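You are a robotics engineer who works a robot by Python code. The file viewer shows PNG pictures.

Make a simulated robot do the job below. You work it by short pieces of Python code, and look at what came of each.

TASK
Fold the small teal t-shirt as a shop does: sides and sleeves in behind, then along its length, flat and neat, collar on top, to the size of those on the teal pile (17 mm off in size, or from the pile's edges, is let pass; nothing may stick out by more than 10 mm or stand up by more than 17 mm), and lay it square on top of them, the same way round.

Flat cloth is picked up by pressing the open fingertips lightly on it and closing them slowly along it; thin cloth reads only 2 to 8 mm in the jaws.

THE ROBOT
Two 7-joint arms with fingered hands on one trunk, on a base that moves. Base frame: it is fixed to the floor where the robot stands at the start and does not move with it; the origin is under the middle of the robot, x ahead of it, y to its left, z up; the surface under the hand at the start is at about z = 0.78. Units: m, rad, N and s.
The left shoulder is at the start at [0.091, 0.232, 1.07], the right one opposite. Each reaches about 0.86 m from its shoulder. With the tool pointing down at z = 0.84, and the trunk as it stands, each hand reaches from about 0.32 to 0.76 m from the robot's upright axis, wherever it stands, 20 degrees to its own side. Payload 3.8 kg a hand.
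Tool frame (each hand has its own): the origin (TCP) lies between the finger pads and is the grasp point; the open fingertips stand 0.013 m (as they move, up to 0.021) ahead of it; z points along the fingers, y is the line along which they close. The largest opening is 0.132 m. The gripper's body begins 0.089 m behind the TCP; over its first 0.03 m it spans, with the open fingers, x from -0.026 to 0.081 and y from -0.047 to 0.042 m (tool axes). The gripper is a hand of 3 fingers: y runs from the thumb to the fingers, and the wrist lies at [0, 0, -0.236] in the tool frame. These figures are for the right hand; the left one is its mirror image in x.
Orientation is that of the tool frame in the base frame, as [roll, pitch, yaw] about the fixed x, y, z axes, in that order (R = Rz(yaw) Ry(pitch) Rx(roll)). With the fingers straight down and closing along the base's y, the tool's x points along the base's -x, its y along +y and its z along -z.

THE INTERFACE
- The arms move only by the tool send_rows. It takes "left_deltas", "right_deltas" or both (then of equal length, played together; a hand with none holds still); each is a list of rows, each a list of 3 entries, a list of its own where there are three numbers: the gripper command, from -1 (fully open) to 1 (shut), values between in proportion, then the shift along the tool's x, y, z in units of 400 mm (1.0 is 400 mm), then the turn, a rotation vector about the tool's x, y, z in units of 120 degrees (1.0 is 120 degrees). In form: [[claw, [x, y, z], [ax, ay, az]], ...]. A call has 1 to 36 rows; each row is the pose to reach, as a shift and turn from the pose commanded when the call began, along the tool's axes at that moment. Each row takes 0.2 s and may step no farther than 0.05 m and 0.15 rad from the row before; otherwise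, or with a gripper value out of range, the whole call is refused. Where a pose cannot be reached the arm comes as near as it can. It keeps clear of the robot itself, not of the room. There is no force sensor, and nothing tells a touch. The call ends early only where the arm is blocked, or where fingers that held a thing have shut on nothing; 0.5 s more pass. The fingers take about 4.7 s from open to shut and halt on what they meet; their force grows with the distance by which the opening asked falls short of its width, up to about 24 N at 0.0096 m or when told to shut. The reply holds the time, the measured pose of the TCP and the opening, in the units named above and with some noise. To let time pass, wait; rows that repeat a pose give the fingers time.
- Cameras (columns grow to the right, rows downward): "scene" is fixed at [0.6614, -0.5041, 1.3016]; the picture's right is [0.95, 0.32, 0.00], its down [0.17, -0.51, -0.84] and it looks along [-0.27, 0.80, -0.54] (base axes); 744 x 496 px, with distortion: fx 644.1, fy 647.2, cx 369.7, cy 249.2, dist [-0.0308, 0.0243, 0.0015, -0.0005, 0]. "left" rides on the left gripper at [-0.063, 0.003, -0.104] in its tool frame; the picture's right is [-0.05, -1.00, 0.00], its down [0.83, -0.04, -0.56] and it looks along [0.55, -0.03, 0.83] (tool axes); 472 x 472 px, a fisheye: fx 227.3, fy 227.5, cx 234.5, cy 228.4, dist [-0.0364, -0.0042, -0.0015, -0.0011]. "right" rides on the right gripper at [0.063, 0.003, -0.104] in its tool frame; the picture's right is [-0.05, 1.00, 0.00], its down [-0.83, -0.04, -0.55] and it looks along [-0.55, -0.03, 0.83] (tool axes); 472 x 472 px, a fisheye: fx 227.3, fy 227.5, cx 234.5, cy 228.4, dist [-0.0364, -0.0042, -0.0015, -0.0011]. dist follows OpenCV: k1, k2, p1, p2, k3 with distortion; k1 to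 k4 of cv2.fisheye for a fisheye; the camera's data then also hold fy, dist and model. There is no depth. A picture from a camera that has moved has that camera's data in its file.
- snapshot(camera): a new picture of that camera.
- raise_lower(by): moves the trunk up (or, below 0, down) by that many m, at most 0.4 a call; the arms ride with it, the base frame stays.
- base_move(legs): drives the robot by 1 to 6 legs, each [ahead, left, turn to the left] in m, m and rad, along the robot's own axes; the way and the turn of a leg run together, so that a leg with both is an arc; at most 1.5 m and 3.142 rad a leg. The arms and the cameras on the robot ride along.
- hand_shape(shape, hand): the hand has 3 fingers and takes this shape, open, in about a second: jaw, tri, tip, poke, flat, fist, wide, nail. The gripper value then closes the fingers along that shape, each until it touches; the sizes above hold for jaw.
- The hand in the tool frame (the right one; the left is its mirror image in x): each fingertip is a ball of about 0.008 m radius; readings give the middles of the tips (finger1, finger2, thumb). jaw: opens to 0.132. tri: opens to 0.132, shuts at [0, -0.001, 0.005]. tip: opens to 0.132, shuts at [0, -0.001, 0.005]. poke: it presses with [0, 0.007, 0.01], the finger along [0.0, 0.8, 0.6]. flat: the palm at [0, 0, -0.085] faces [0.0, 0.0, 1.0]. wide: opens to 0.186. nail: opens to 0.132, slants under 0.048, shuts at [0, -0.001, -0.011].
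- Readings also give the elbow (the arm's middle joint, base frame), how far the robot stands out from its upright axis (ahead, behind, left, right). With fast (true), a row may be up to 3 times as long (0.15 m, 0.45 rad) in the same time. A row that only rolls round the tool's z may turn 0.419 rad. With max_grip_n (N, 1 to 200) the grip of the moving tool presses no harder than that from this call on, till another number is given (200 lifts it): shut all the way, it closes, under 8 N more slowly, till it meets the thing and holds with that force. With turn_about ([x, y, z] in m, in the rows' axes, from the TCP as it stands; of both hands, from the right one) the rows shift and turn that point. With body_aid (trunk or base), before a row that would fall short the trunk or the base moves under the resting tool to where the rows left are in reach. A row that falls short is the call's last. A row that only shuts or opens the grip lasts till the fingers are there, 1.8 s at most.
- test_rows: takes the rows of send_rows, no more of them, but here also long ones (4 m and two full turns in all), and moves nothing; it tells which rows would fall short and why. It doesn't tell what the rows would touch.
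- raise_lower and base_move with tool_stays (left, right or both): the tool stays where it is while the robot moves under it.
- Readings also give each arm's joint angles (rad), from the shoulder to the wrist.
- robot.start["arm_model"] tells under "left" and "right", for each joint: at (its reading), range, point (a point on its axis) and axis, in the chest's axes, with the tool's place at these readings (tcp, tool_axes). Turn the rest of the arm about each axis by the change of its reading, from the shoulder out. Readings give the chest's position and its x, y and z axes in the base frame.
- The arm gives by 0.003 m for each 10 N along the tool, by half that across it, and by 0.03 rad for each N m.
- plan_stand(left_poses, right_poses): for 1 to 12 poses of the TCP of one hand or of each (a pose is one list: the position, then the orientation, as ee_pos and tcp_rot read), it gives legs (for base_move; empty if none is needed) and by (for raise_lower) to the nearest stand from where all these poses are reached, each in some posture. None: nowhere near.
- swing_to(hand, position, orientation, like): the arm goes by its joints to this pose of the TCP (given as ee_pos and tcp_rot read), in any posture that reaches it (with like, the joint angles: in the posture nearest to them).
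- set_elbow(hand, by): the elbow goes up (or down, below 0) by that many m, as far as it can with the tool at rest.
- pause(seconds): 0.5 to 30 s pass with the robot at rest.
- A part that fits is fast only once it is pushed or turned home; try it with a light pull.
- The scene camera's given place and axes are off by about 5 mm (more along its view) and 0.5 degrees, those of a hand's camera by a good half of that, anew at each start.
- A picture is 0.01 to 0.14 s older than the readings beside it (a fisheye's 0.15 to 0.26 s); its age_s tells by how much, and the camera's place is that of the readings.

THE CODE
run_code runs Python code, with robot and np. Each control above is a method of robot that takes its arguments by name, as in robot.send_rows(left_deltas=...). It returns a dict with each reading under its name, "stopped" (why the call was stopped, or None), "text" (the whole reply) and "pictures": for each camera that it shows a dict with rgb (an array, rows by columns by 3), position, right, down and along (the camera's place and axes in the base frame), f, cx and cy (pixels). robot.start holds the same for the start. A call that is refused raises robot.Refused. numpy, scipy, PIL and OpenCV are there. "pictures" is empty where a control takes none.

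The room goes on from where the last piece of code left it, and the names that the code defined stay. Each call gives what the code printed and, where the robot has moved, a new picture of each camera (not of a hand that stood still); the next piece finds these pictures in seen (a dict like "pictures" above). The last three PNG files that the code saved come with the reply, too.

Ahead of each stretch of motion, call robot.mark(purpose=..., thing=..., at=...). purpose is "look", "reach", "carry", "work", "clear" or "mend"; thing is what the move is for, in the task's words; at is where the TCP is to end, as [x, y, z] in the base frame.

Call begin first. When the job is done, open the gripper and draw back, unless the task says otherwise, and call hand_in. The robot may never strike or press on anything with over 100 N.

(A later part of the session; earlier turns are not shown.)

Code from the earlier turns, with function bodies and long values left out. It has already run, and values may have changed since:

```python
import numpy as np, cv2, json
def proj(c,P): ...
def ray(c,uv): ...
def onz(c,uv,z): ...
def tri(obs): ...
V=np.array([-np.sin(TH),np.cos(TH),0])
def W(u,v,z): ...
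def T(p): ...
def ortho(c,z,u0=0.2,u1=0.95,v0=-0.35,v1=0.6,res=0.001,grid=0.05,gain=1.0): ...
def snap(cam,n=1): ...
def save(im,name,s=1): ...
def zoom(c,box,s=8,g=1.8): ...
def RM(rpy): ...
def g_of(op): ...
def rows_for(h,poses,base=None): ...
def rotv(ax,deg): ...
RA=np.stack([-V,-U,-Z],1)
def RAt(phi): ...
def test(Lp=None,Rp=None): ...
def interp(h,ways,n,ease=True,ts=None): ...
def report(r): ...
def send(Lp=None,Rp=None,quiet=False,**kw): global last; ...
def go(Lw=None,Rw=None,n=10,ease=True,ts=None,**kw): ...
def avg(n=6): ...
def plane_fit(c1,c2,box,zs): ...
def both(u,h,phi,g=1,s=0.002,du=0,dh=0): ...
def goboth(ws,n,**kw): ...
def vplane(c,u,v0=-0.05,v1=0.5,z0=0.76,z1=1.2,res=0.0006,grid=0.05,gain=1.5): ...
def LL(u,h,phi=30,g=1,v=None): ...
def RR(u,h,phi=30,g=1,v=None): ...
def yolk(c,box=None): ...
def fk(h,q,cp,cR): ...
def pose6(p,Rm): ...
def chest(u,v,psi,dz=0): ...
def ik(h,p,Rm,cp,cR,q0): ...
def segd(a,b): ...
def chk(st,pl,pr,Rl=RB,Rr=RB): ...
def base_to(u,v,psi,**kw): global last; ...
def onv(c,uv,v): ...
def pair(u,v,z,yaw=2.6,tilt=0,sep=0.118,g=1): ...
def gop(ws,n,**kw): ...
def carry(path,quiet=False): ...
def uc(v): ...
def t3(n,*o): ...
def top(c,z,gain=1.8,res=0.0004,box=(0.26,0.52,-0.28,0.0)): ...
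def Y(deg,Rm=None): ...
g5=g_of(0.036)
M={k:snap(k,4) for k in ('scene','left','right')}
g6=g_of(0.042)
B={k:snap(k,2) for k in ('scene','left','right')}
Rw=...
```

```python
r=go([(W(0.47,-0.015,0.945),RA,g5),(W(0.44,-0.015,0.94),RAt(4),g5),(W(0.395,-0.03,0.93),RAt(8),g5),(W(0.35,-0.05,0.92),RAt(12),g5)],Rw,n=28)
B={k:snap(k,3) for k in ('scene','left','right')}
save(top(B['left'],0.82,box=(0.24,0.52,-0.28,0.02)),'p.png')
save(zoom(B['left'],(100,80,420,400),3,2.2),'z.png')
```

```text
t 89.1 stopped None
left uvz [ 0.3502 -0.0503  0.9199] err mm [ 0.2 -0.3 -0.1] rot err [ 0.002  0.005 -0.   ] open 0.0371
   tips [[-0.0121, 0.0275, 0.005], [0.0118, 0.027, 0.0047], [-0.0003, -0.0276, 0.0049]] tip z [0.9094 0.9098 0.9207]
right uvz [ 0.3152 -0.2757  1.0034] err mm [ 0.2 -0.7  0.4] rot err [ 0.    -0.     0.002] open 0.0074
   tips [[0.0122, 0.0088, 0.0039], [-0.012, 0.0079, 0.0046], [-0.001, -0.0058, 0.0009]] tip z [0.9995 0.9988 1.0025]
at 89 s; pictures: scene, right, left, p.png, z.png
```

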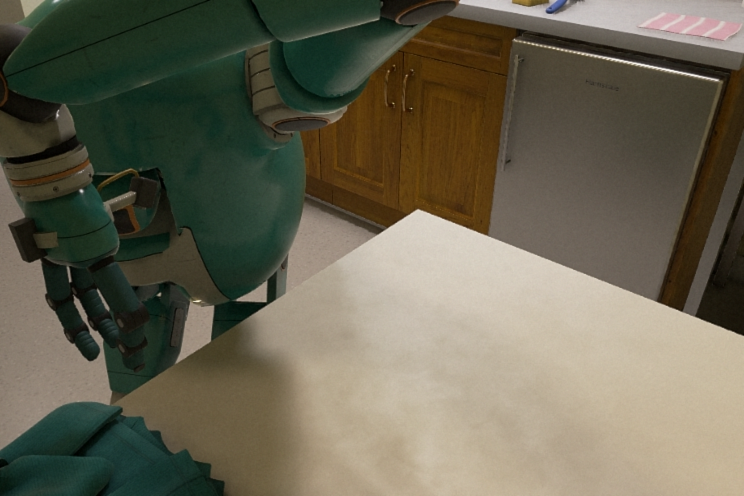

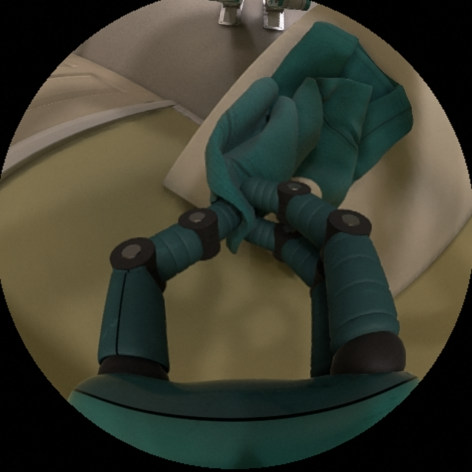

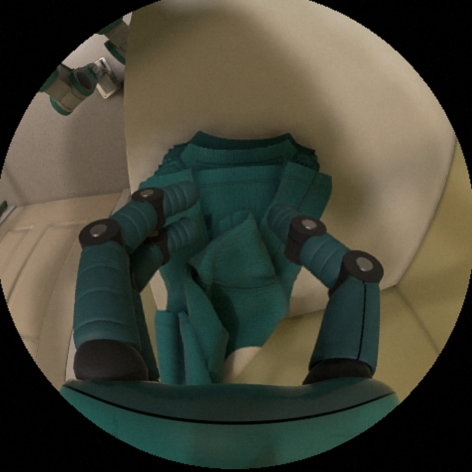

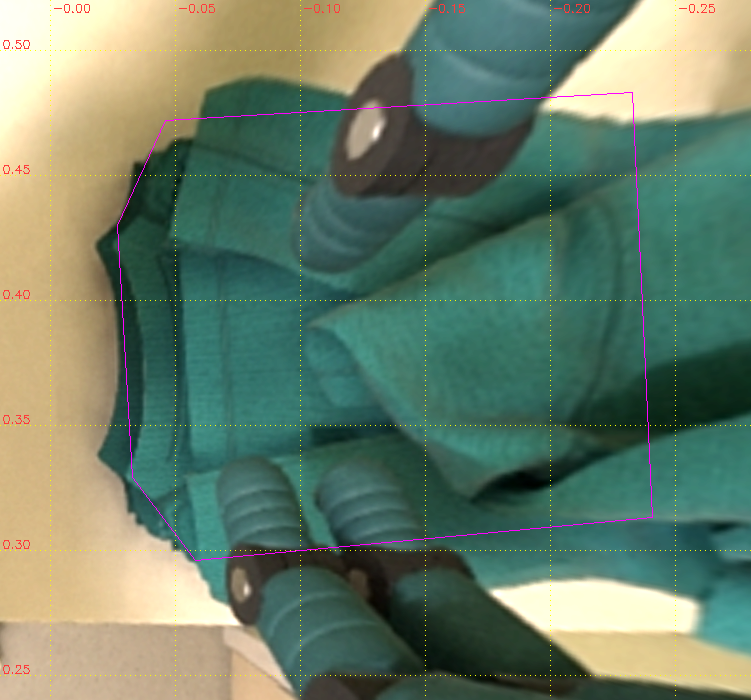

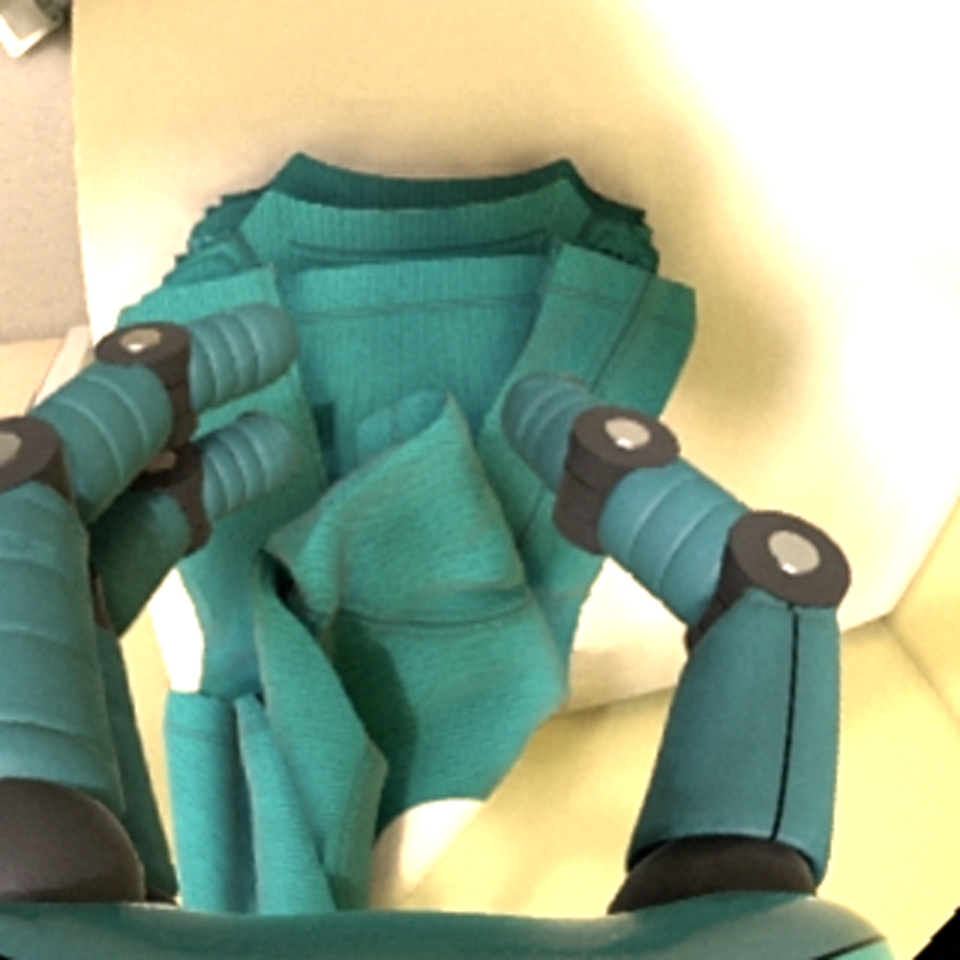

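```python
robot.mark(purpose='mend',thing='small teal t-shirt: take its near crease at the hem',at=W(0.278,-0.09,0.815).tolist())
g7=g_of(0.04)
test([(W(0.29,-0.085,0.86),RAt(23),0),(W(0.276,-0.09,0.814),RAt(25),0)],None)
r=go([(W(0.28,-0.088,0.86),RAt(24),g7),(W(0.275,-0.09,0.835),RAt(25),g7)],None,n=9,ts=[0.72,1])
B={k:snap(k,3) for k in ('scene','left')}
save(top(B['left'],0.822,box=(0.22,0.42,-0.2,0.0),res=0.0003),'p.png')
save(zoom(B['left'],(120,110,360,330),4,2.2),'z.png')
save(zoom(B['scene'],(0,330,200,496),5,2.2),'z2.png')
print(r['left_joint angles'])
```

```text
every row is in reach
left fingertips at the last pose, as now bent (base frame): [[0.21, -0.162, 0.798], [0.202, -0.185, 0.798], [0.252, -0.191, 0.822]]
t 91.5 stopped None
left uvz [ 0.275  -0.0898  0.8345] err mm [-0.   0.2 -0.5] rot err [-0.002 -0.002  0.002] open 0.0387
   tips [[-0.0121, 0.0275, 0.005], [0.0118, 0.027, 0.0047], [0.0001, -0.0299, 0.0051]] tip z [0.8183 0.8188 0.8426]
right uvz [ 0.3152 -0.2757  1.0033] err mm [ 0.2 -0.7  0.3] rot err [ 0.    -0.     0.005] open 0.0074
   tips [[0.0122, 0.0088, 0.0039], [-0.012, 0.0079, 0.0046], [-0.001, -0.0058, 0.0009]] tip z [0.9994 0.9987 1.0024]
[2.557, 0.515, -1.855, 2.082, -1.391, 1.379, 2.95]
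at 91 s; pictures: scene, left, p.png, z.png, z2.png
```

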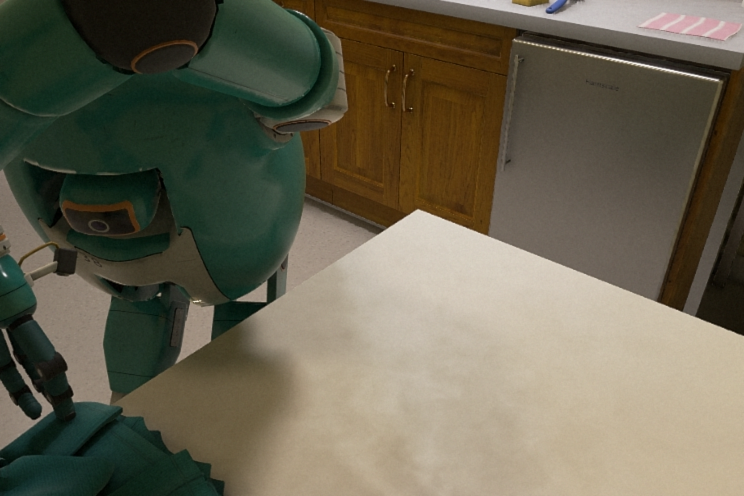

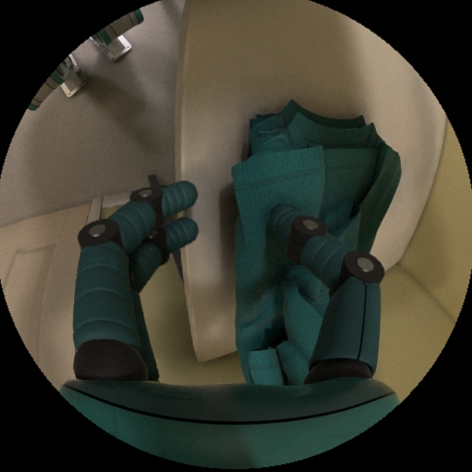

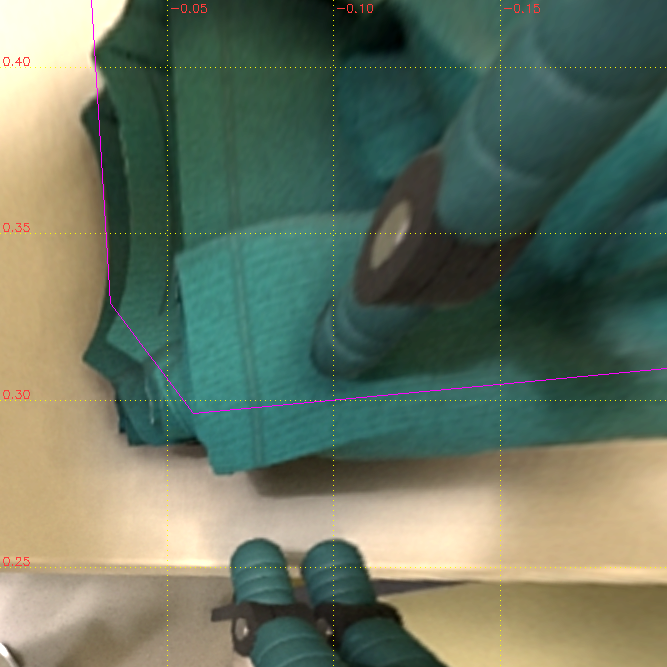

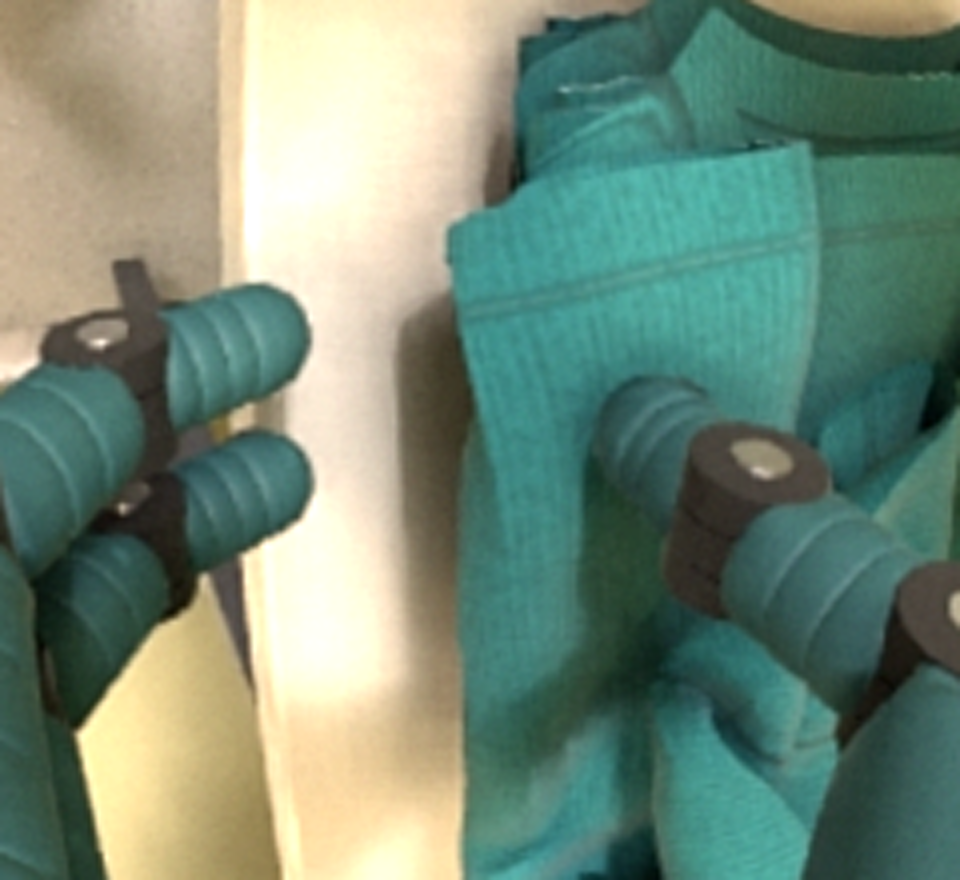

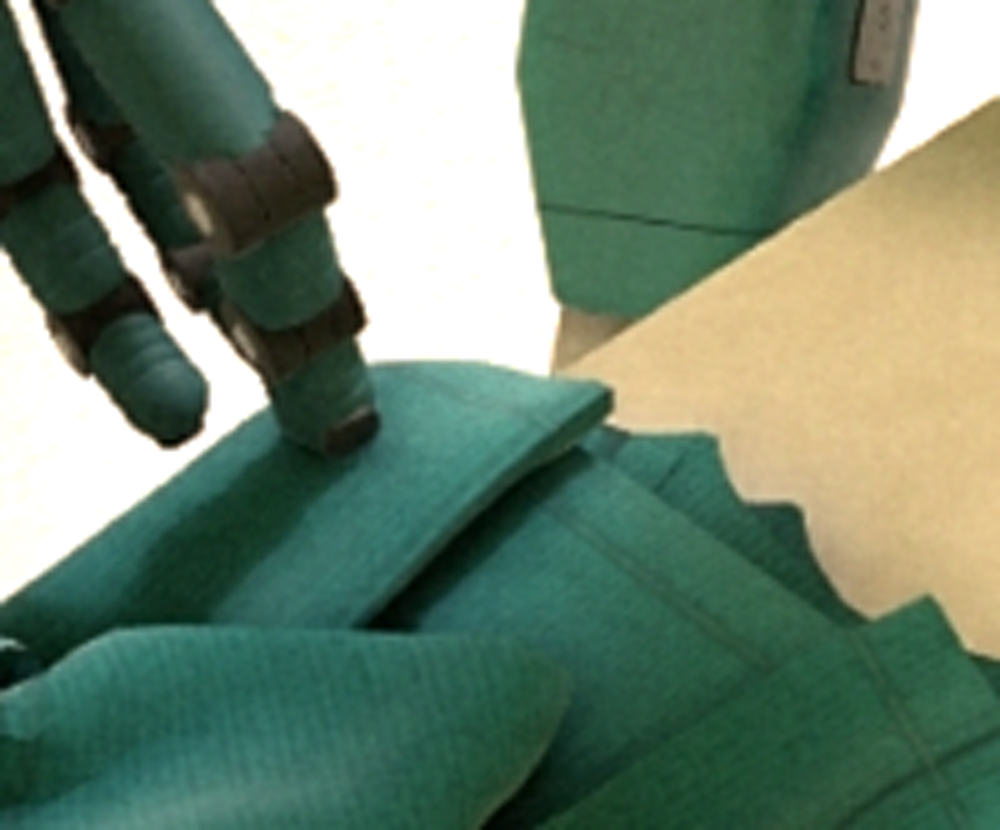

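```python
Rl=RAt(25)
r=go([(W(0.273,-0.088,0.812),Rl,g7)],None,n=4,quiet=True)
r=send([(W(u,-0.088,z),Rl,g_of(o)) for u,z,o in ((0.2745,0.812,0.035),(0.276,0.8125,0.030),(0.278,0.813,0.025),(0.280,0.814,0.020))],None)
B={k:snap(k,2) for k in ('scene','left')}
save(zoom(B['left'],(120,110,360,330),4,2.2),'z.png')
save(zoom(B['scene'],(0,330,200,496),5,2.2),'z2.png')
```

```text
t 94.1 stopped None
left uvz [ 0.278  -0.0892  0.8196] err mm [-2.  -1.2  5.6] rot err [-0.004 -0.013 -0.001] open 0.0323
   tips [[-0.0116, 0.017, 0.0048], [0.0124, 0.0181, 0.0049], [-0.0007, -0.0279, 0.0033]] tip z [0.8078 0.8074 0.8288]
right uvz [ 0.3147 -0.275   1.004 ] err mm [-0.3  0.   1. ] rot err [-0.001 -0.002  0.005] open 0.0074
   tips [[0.0122, 0.0088, 0.0039], [-0.012, 0.0079, 0.0046], [-0.001, -0.0058, 0.0009]] tip z [1.0001 0.9994 1.0031]
at 94 s; pictures: scene, left, z.png, z2.png
```

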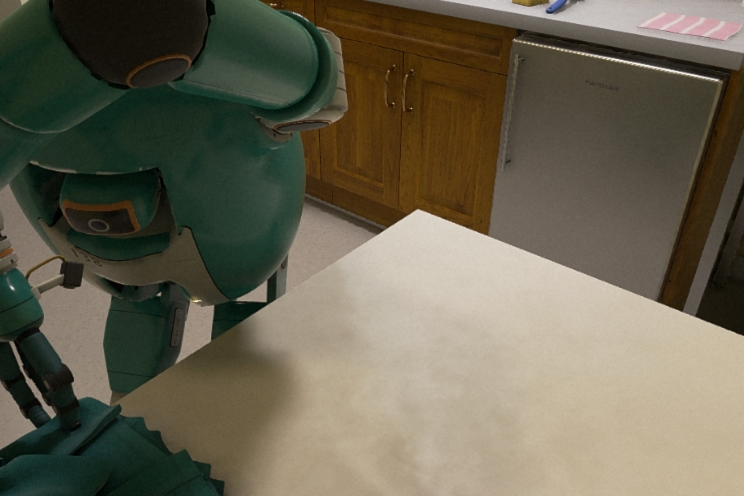

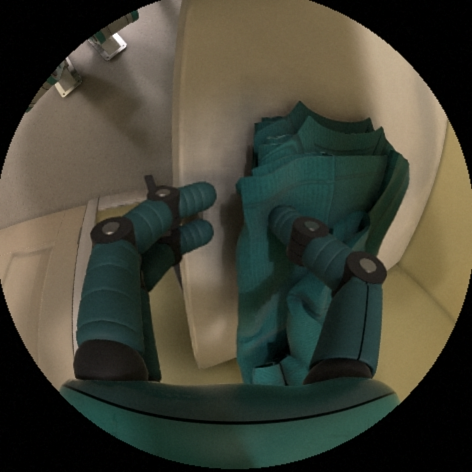

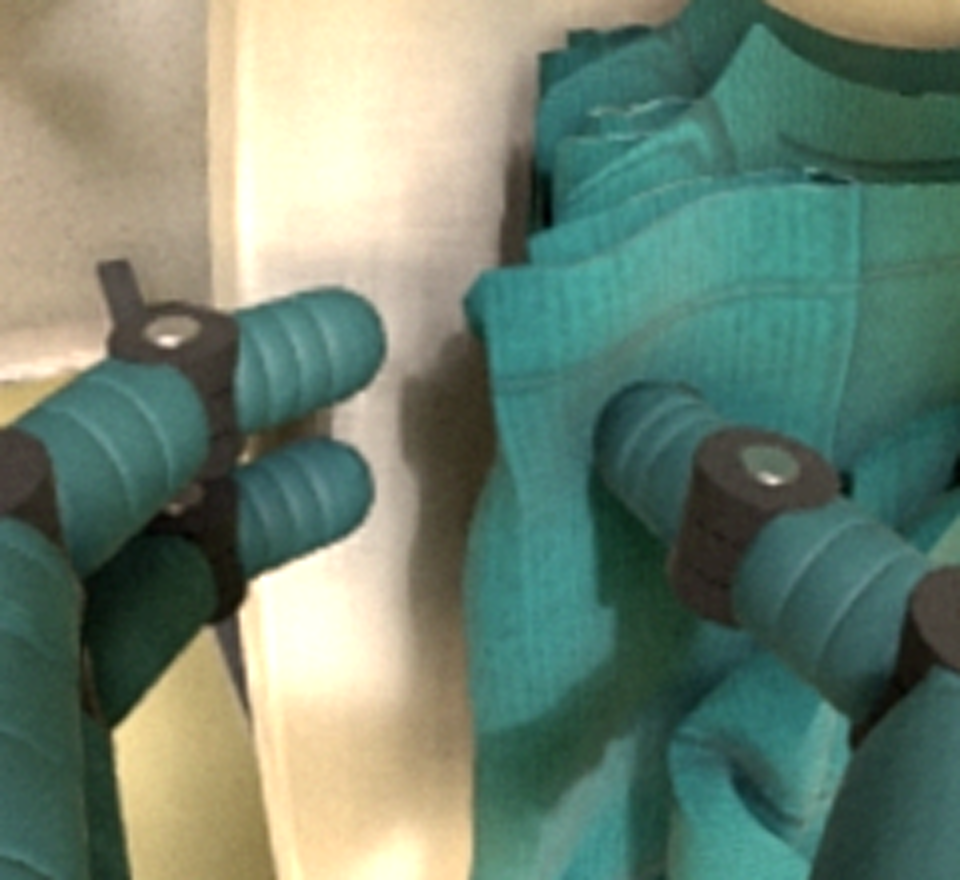

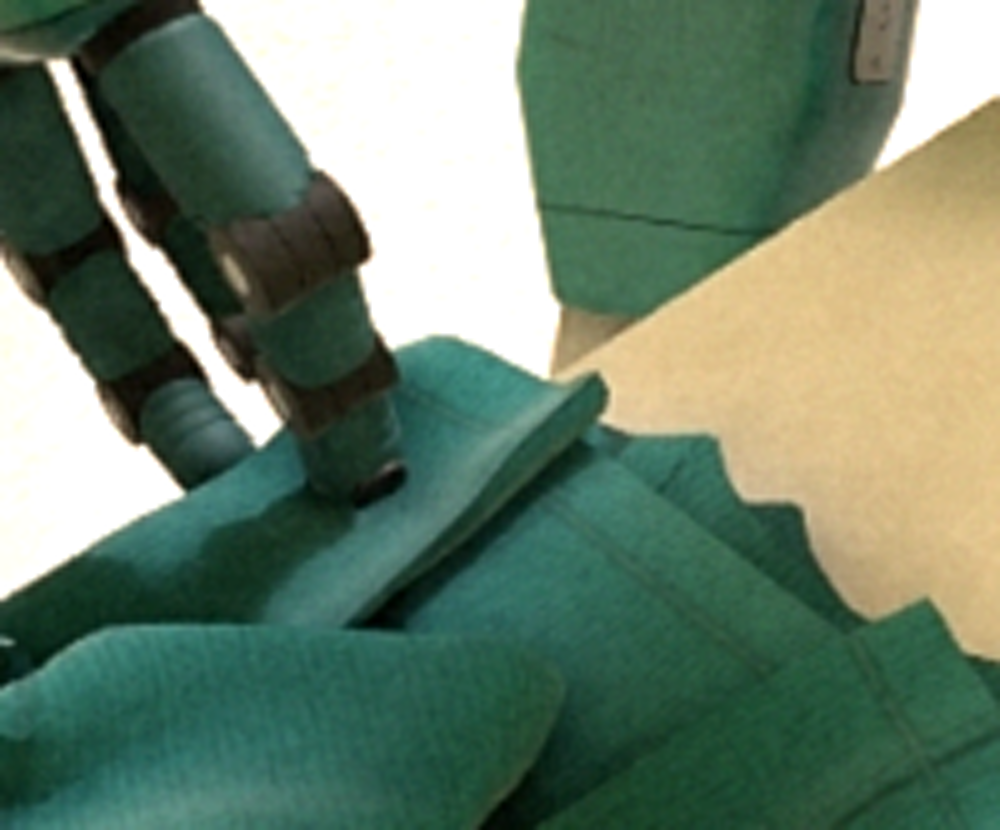

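```python
r=send([(W(u,-0.088,z),Rl,g_of(o)) for u,z,o in ((0.278,0.8195,0.020),(0.278,0.821,0.020),(0.278,0.821,0.014),(0.279,0.821,0.0),(0.279,0.821,0.0))],None)
B={k:snap(k,2) for k in ('scene','left')}
save(zoom(B['left'],(120,110,360,330),4,2.2),'z.png')
save(zoom(B['scene'],(0,330,200,496),5,2.2),'z2.png')
```

```text
t 98.2 stopped None
left uvz [ 0.2784 -0.0884  0.8215] err mm [-0.6 -0.4  0.5] rot err [-0.    -0.002 -0.   ] open 0.0
   tips [[-0.0121, 0.0018, 0.0058], [0.0129, 0.0015, 0.0057], [0.0002, -0.0137, 0.0048]] tip z [0.8155 0.8157 0.823 ]
right uvz [ 0.315  -0.2755  1.0036] err mm [ 0.  -0.5  0.6] rot err [-0.001 -0.002  0.005] open 0.0074
   tips [[0.0122, 0.0088, 0.0039], [-0.012, 0.0079, 0.0046], [-0.001, -0.0058, 0.0009]] tip z [0.9997 0.999  1.0027]
at 98 s; pictures: scene, left, z.png, z2.png
```

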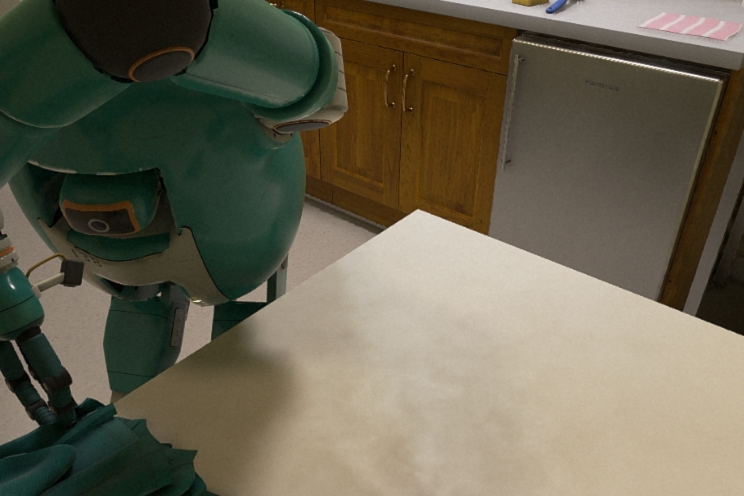

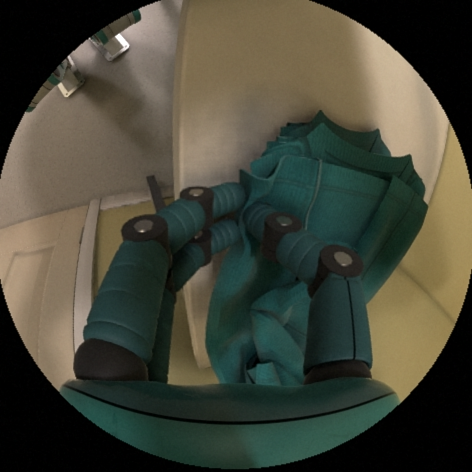

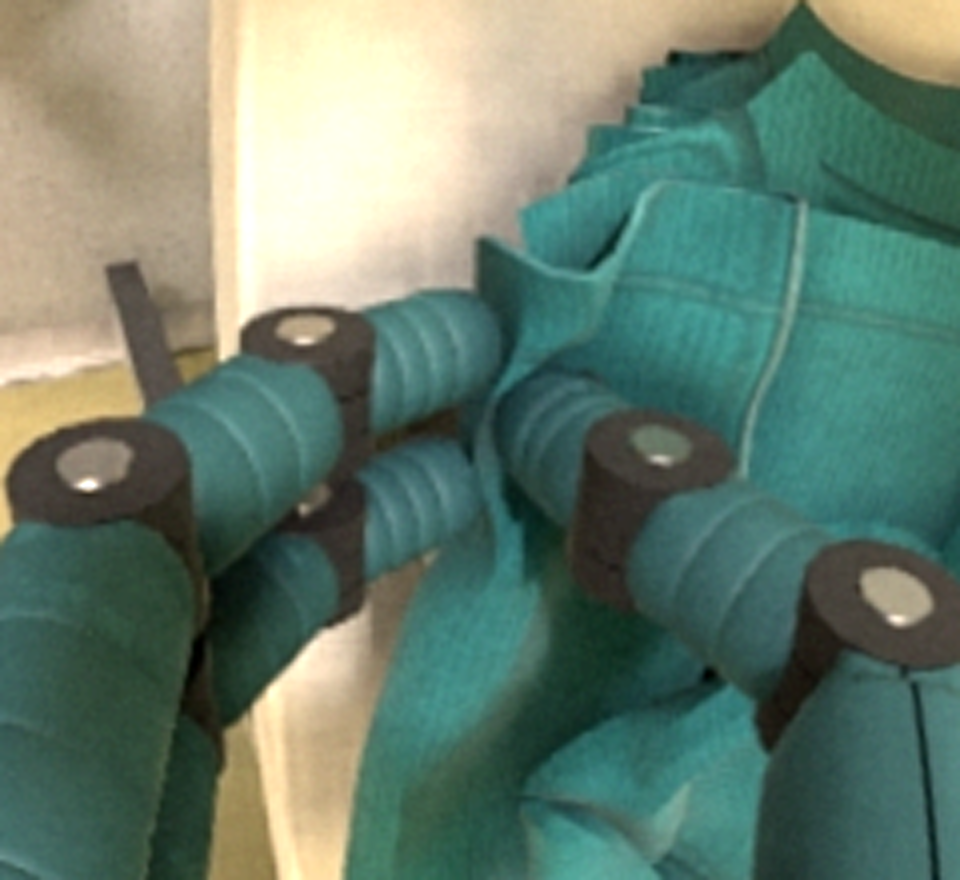

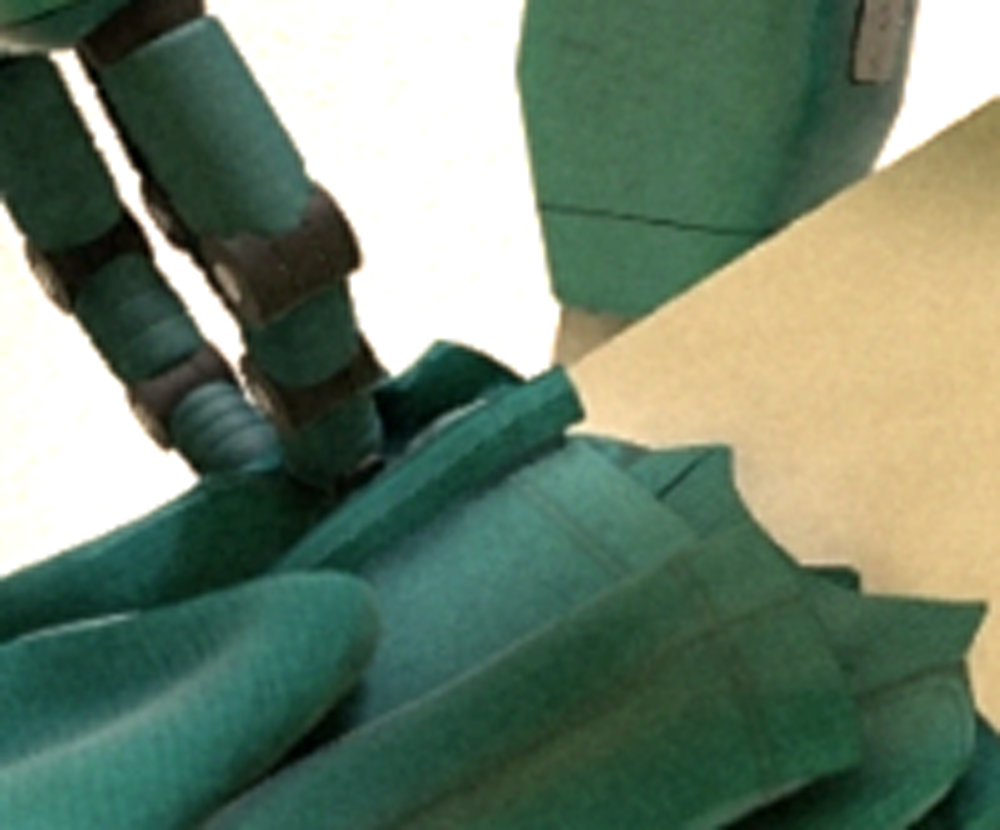

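```python
N={k:snap(k,3) for k in ('scene','left','right')}
save(np.hstack([top(N['left'],0.812,box=(0.22,0.52,-0.28,0.02),res=0.0005),top(N['right'],0.818,box=(0.22,0.52,-0.28,0.02),res=0.0005)]),'p.png')
save(zoom(N['right'],(150,0,450,250),4,2.2),'z.png')
save(np.hstack([zoom(N['left'],(240,90,440,290),4,2.2),zoom(N['scene'],(40,336,240,496),5,2.2)]),'z2.png')
```

```text
at 100 s; pictures: p.png, z.png, z2.png
```

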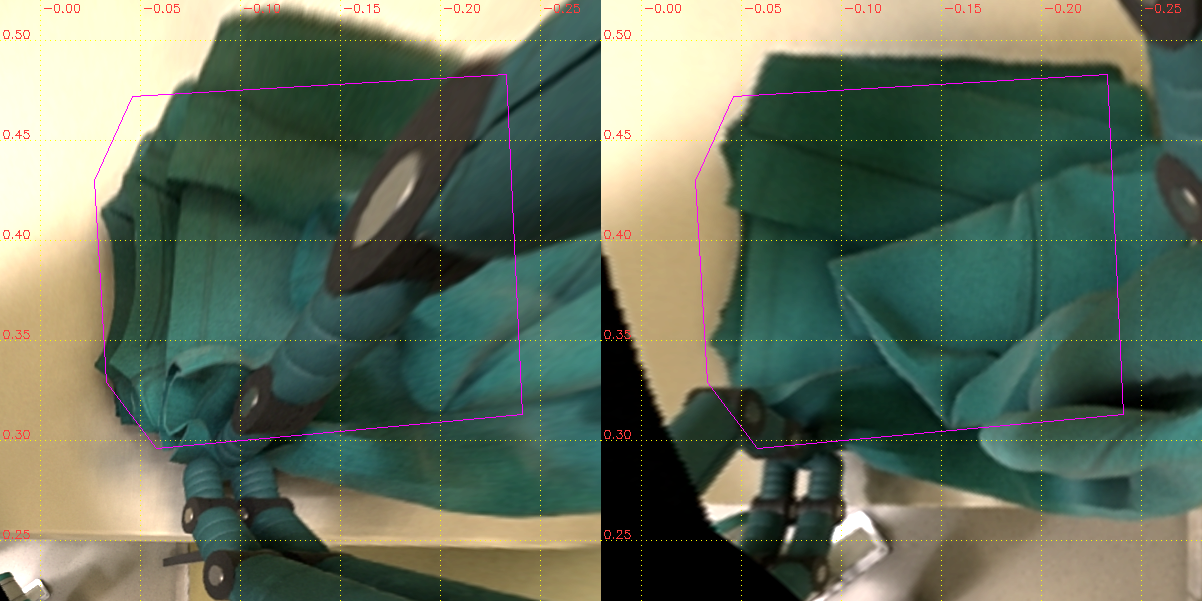

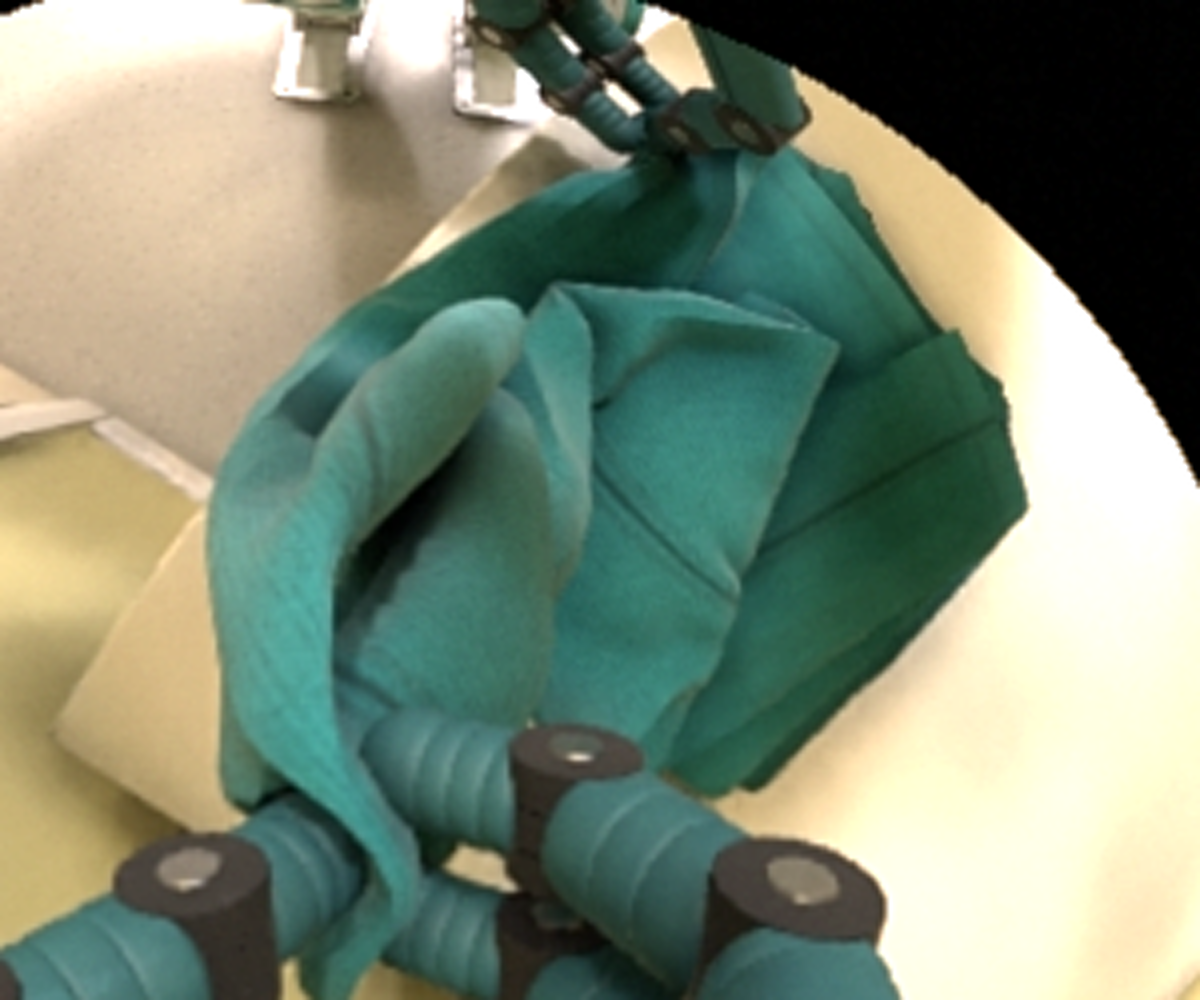

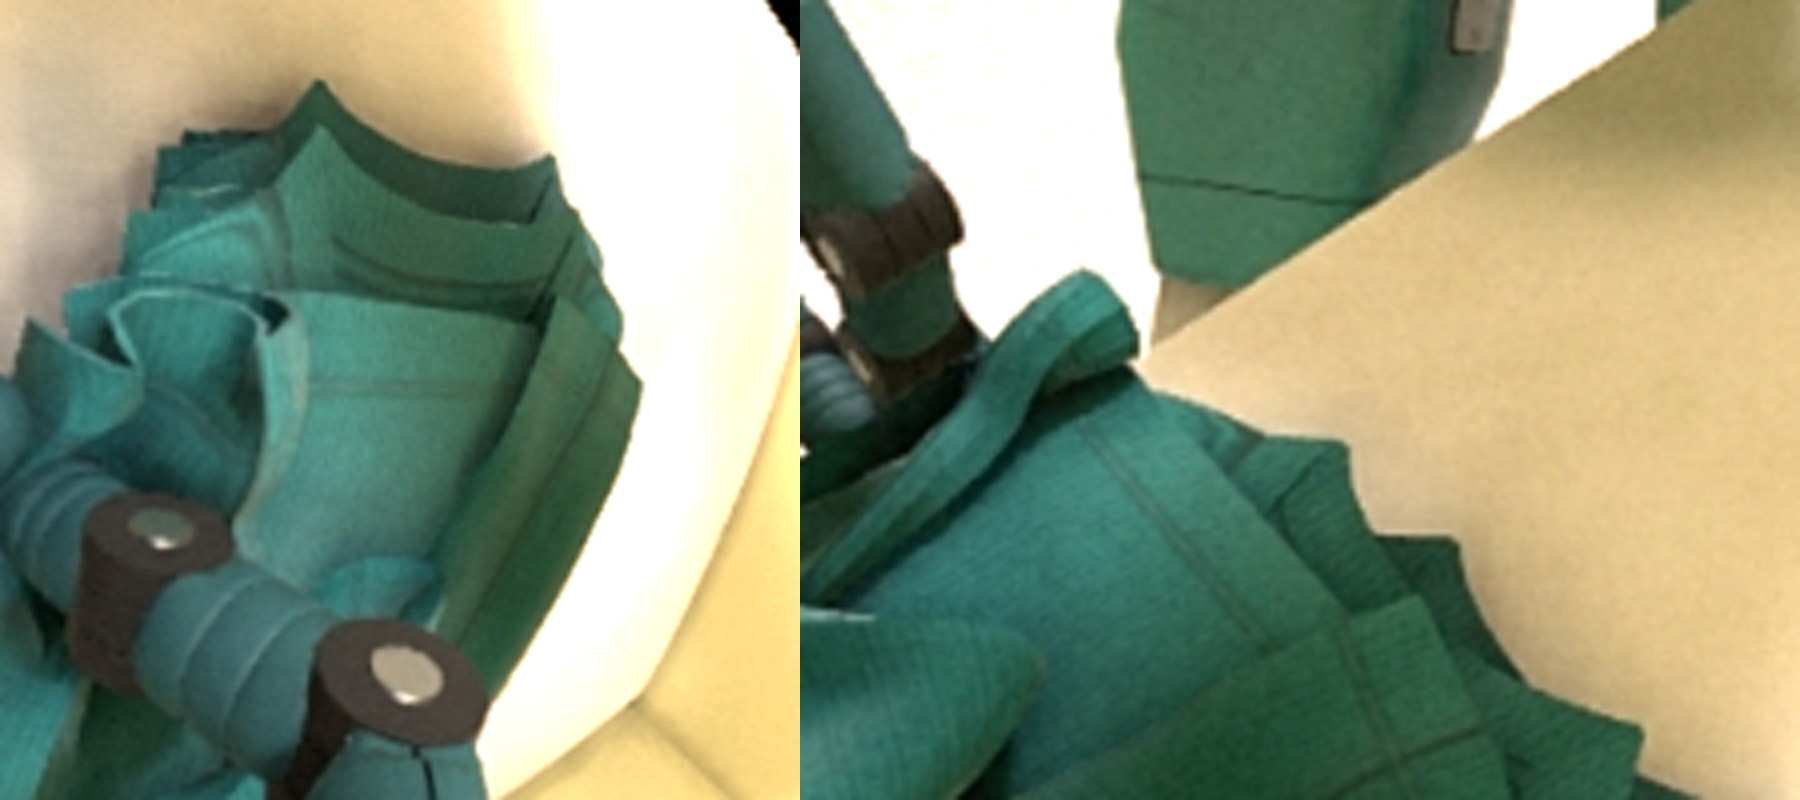

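```python
def RF(phi): return rotv(V,-phi)@Y(180)
robot.mark(purpose='mend',thing='small teal t-shirt: lift it off the pile and let it hang open',at=W(0.25,-0.30,1.16).tolist())
Lw=[(W(0.276,-0.085,0.875),Y(-5,RAt(25)),1),(W(0.33,-0.05,0.98),Y(-18,RAt(25)),1),(W(0.41,-0.03,1.08),Y(-30,RAt(28)),1),(W(0.475,-0.036,1.165),Y(-40,RAt(32)),1)]
Rw=[(W(0.312,-0.277,1.012),Y(32,RF(2)),1),(W(0.297,-0.285,1.05),Y(8,RF(10)),1),(W(0.275,-0.295,1.11),Y(-18,RF(21)),1),(W(0.252,-0.302,1.17),Y(-40,RF(32)),1)]
t=test(Lw,Rw)
for a,b in zip(Lw,Rw): chk((0.038,0.203,-57),a[0],b[0],a[1],b[1]); print(np.linalg.norm(a[0]-b[0]))
if 'every row is in reach' in t['text']:
    r=go(Lw,Rw,n=24)
    print(r['left_joint angles'],r['right_joint angles'],T(r['right_elbow']))
```

```text
every row is in reach
left fingertips at the last pose, as now bent (base frame): [[0.444, -0.197, 1.161], [0.423, -0.209, 1.161], [0.438, -0.21, 1.167]]
right fingertips at the last pose, as now bent (base frame): [[0.146, -0.374, 1.172], [0.124, -0.385, 1.171], [0.128, -0.367, 1.166]]
(0.038, 0.203, -57) err 0.0 0.0 gap 0.216 relbow [ 0.01 -0.26  1.23] ql [ 2.4  0.6 -1.6  2.2 -1.5  1.7  2.9] qr [ 2.5  0.8 -1.7  1.3  2.1 -1.6 -0.5]
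0.23859798825639753
(0.038, 0.203, -57) err 0.0 0.0 gap 0.243 relbow [-0.04 -0.26  1.25] ql [ 2.6  1.  -1.5  2.3 -1.3  1.7  2.5] qr [ 2.6  0.9 -1.7  1.4  2.2 -1.4 -0.2]
0.2474146317419404
(0.038, 0.203, -57) err 0.0 0.0 gap 0.298 relbow [-0.1  -0.24  1.29] ql [ 3.   1.3 -1.7  2.3 -1.2  1.7  1.9] qr [ 2.8  1.1 -1.8  1.6  2.2 -1.3  0.3]
0.2989147035527024
(0.038, 0.203, -57) err 0.0 0.0 gap 0.347 relbow [-0.14 -0.22  1.31] ql [ 3.   1.5 -1.6  2.1 -1.3  1.8  1.4] qr [ 3.   1.2 -1.8  1.7  2.  -1.3  0.8]
0.3471455026354223
t 104.9 stopped None
left uvz [ 0.4751 -0.0366  1.165 ] err mm [ 0.1 -0.6  0. ] rot err [-0.002  0.001  0.002] open 0.0
   tips [[-0.012, -0.0004, 0.0047], [0.0127, 0.0001, 0.0034], [0.0003, -0.0114, 0.004]] tip z [1.1612 1.1621 1.1677]
right uvz [ 0.2525 -0.3019  1.1707] err mm [0.5 0.1 0.7] rot err [0.003 0.    0.   ] open 0.007
   tips [[0.0122, 0.0088, 0.0039], [-0.012, 0.0067, 0.0024], [-0.001, -0.0058, 0.0009]] tip z [1.1721 1.1722 1.1669]
[2.794, 1.457, -1.375, 2.044, -1.312, 1.871, 1.447] [2.641, 1.162, -1.34, 1.682, 1.78, -1.557, 0.857] [-0.11544826 -0.26202425  1.2539    ]
at 105 s; pictures: scene, right, left
```

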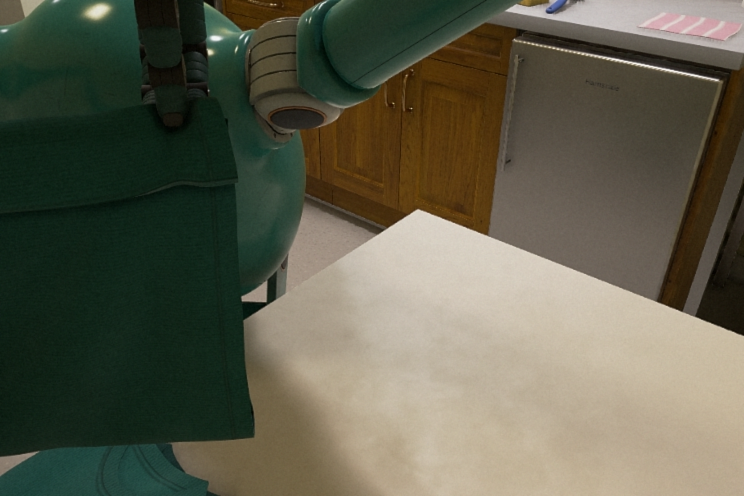

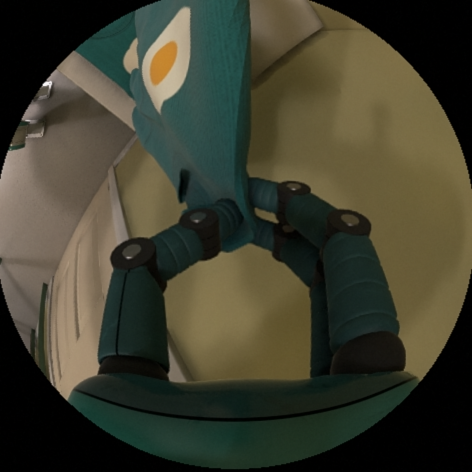

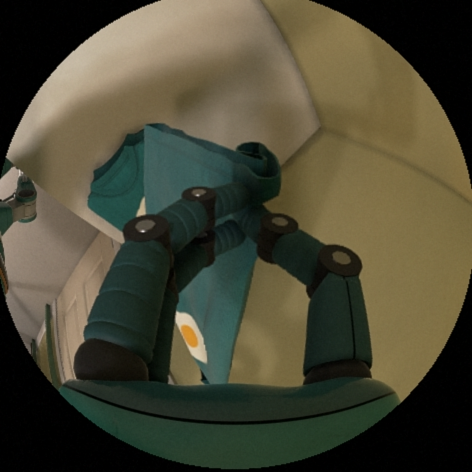

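```python
robot.mark(purpose='mend',thing='small teal t-shirt: carry it to the free table to refold',at=W(0.75,0.095,1.15).tolist())
r=base_to(-0.06,0.29,-6)
report(r)
B={k:snap(k,3) for k in ('scene','left','right')}
save(zoom(B['scene'],(150,0,560,400),3,2.0),'z.png')
save(np.hstack([zoom(B['right'],(100,0,330,280),3,2.0),zoom(B['left'],(120,100,350,380),3,2.0)]),'z2.png')
```

```text
leg [-0.13376662476031065, 0.02413841718881925, 0.8904877482215027]
base [-0.057  0.292  0.   ] -5.225805001373963 None
t 107.7 stopped None
left uvz [0.402  0.4836 1.1645] err mm [0. 0. 0.] rot err [0. 0. 0.] open 0.0
   tips [[-0.012, -0.0004, 0.0047], [0.0121, -0.0009, 0.0054], [-0.0006, -0.01, 0.0028]] tip z [1.1607 1.1604 1.1674]
right uvz [0.4727 0.1445 1.1702] err mm [0. 0. 0.] rot err [0. 0. 0.] open 0.0061
   tips [[0.0123, 0.0076, 0.0049], [-0.012, 0.0067, 0.0024], [-0.001, -0.0058, 0.0009]] tip z [1.1701 1.1717 1.1664]
at 108 s; pictures: scene, right, left, z.png, z2.png
```

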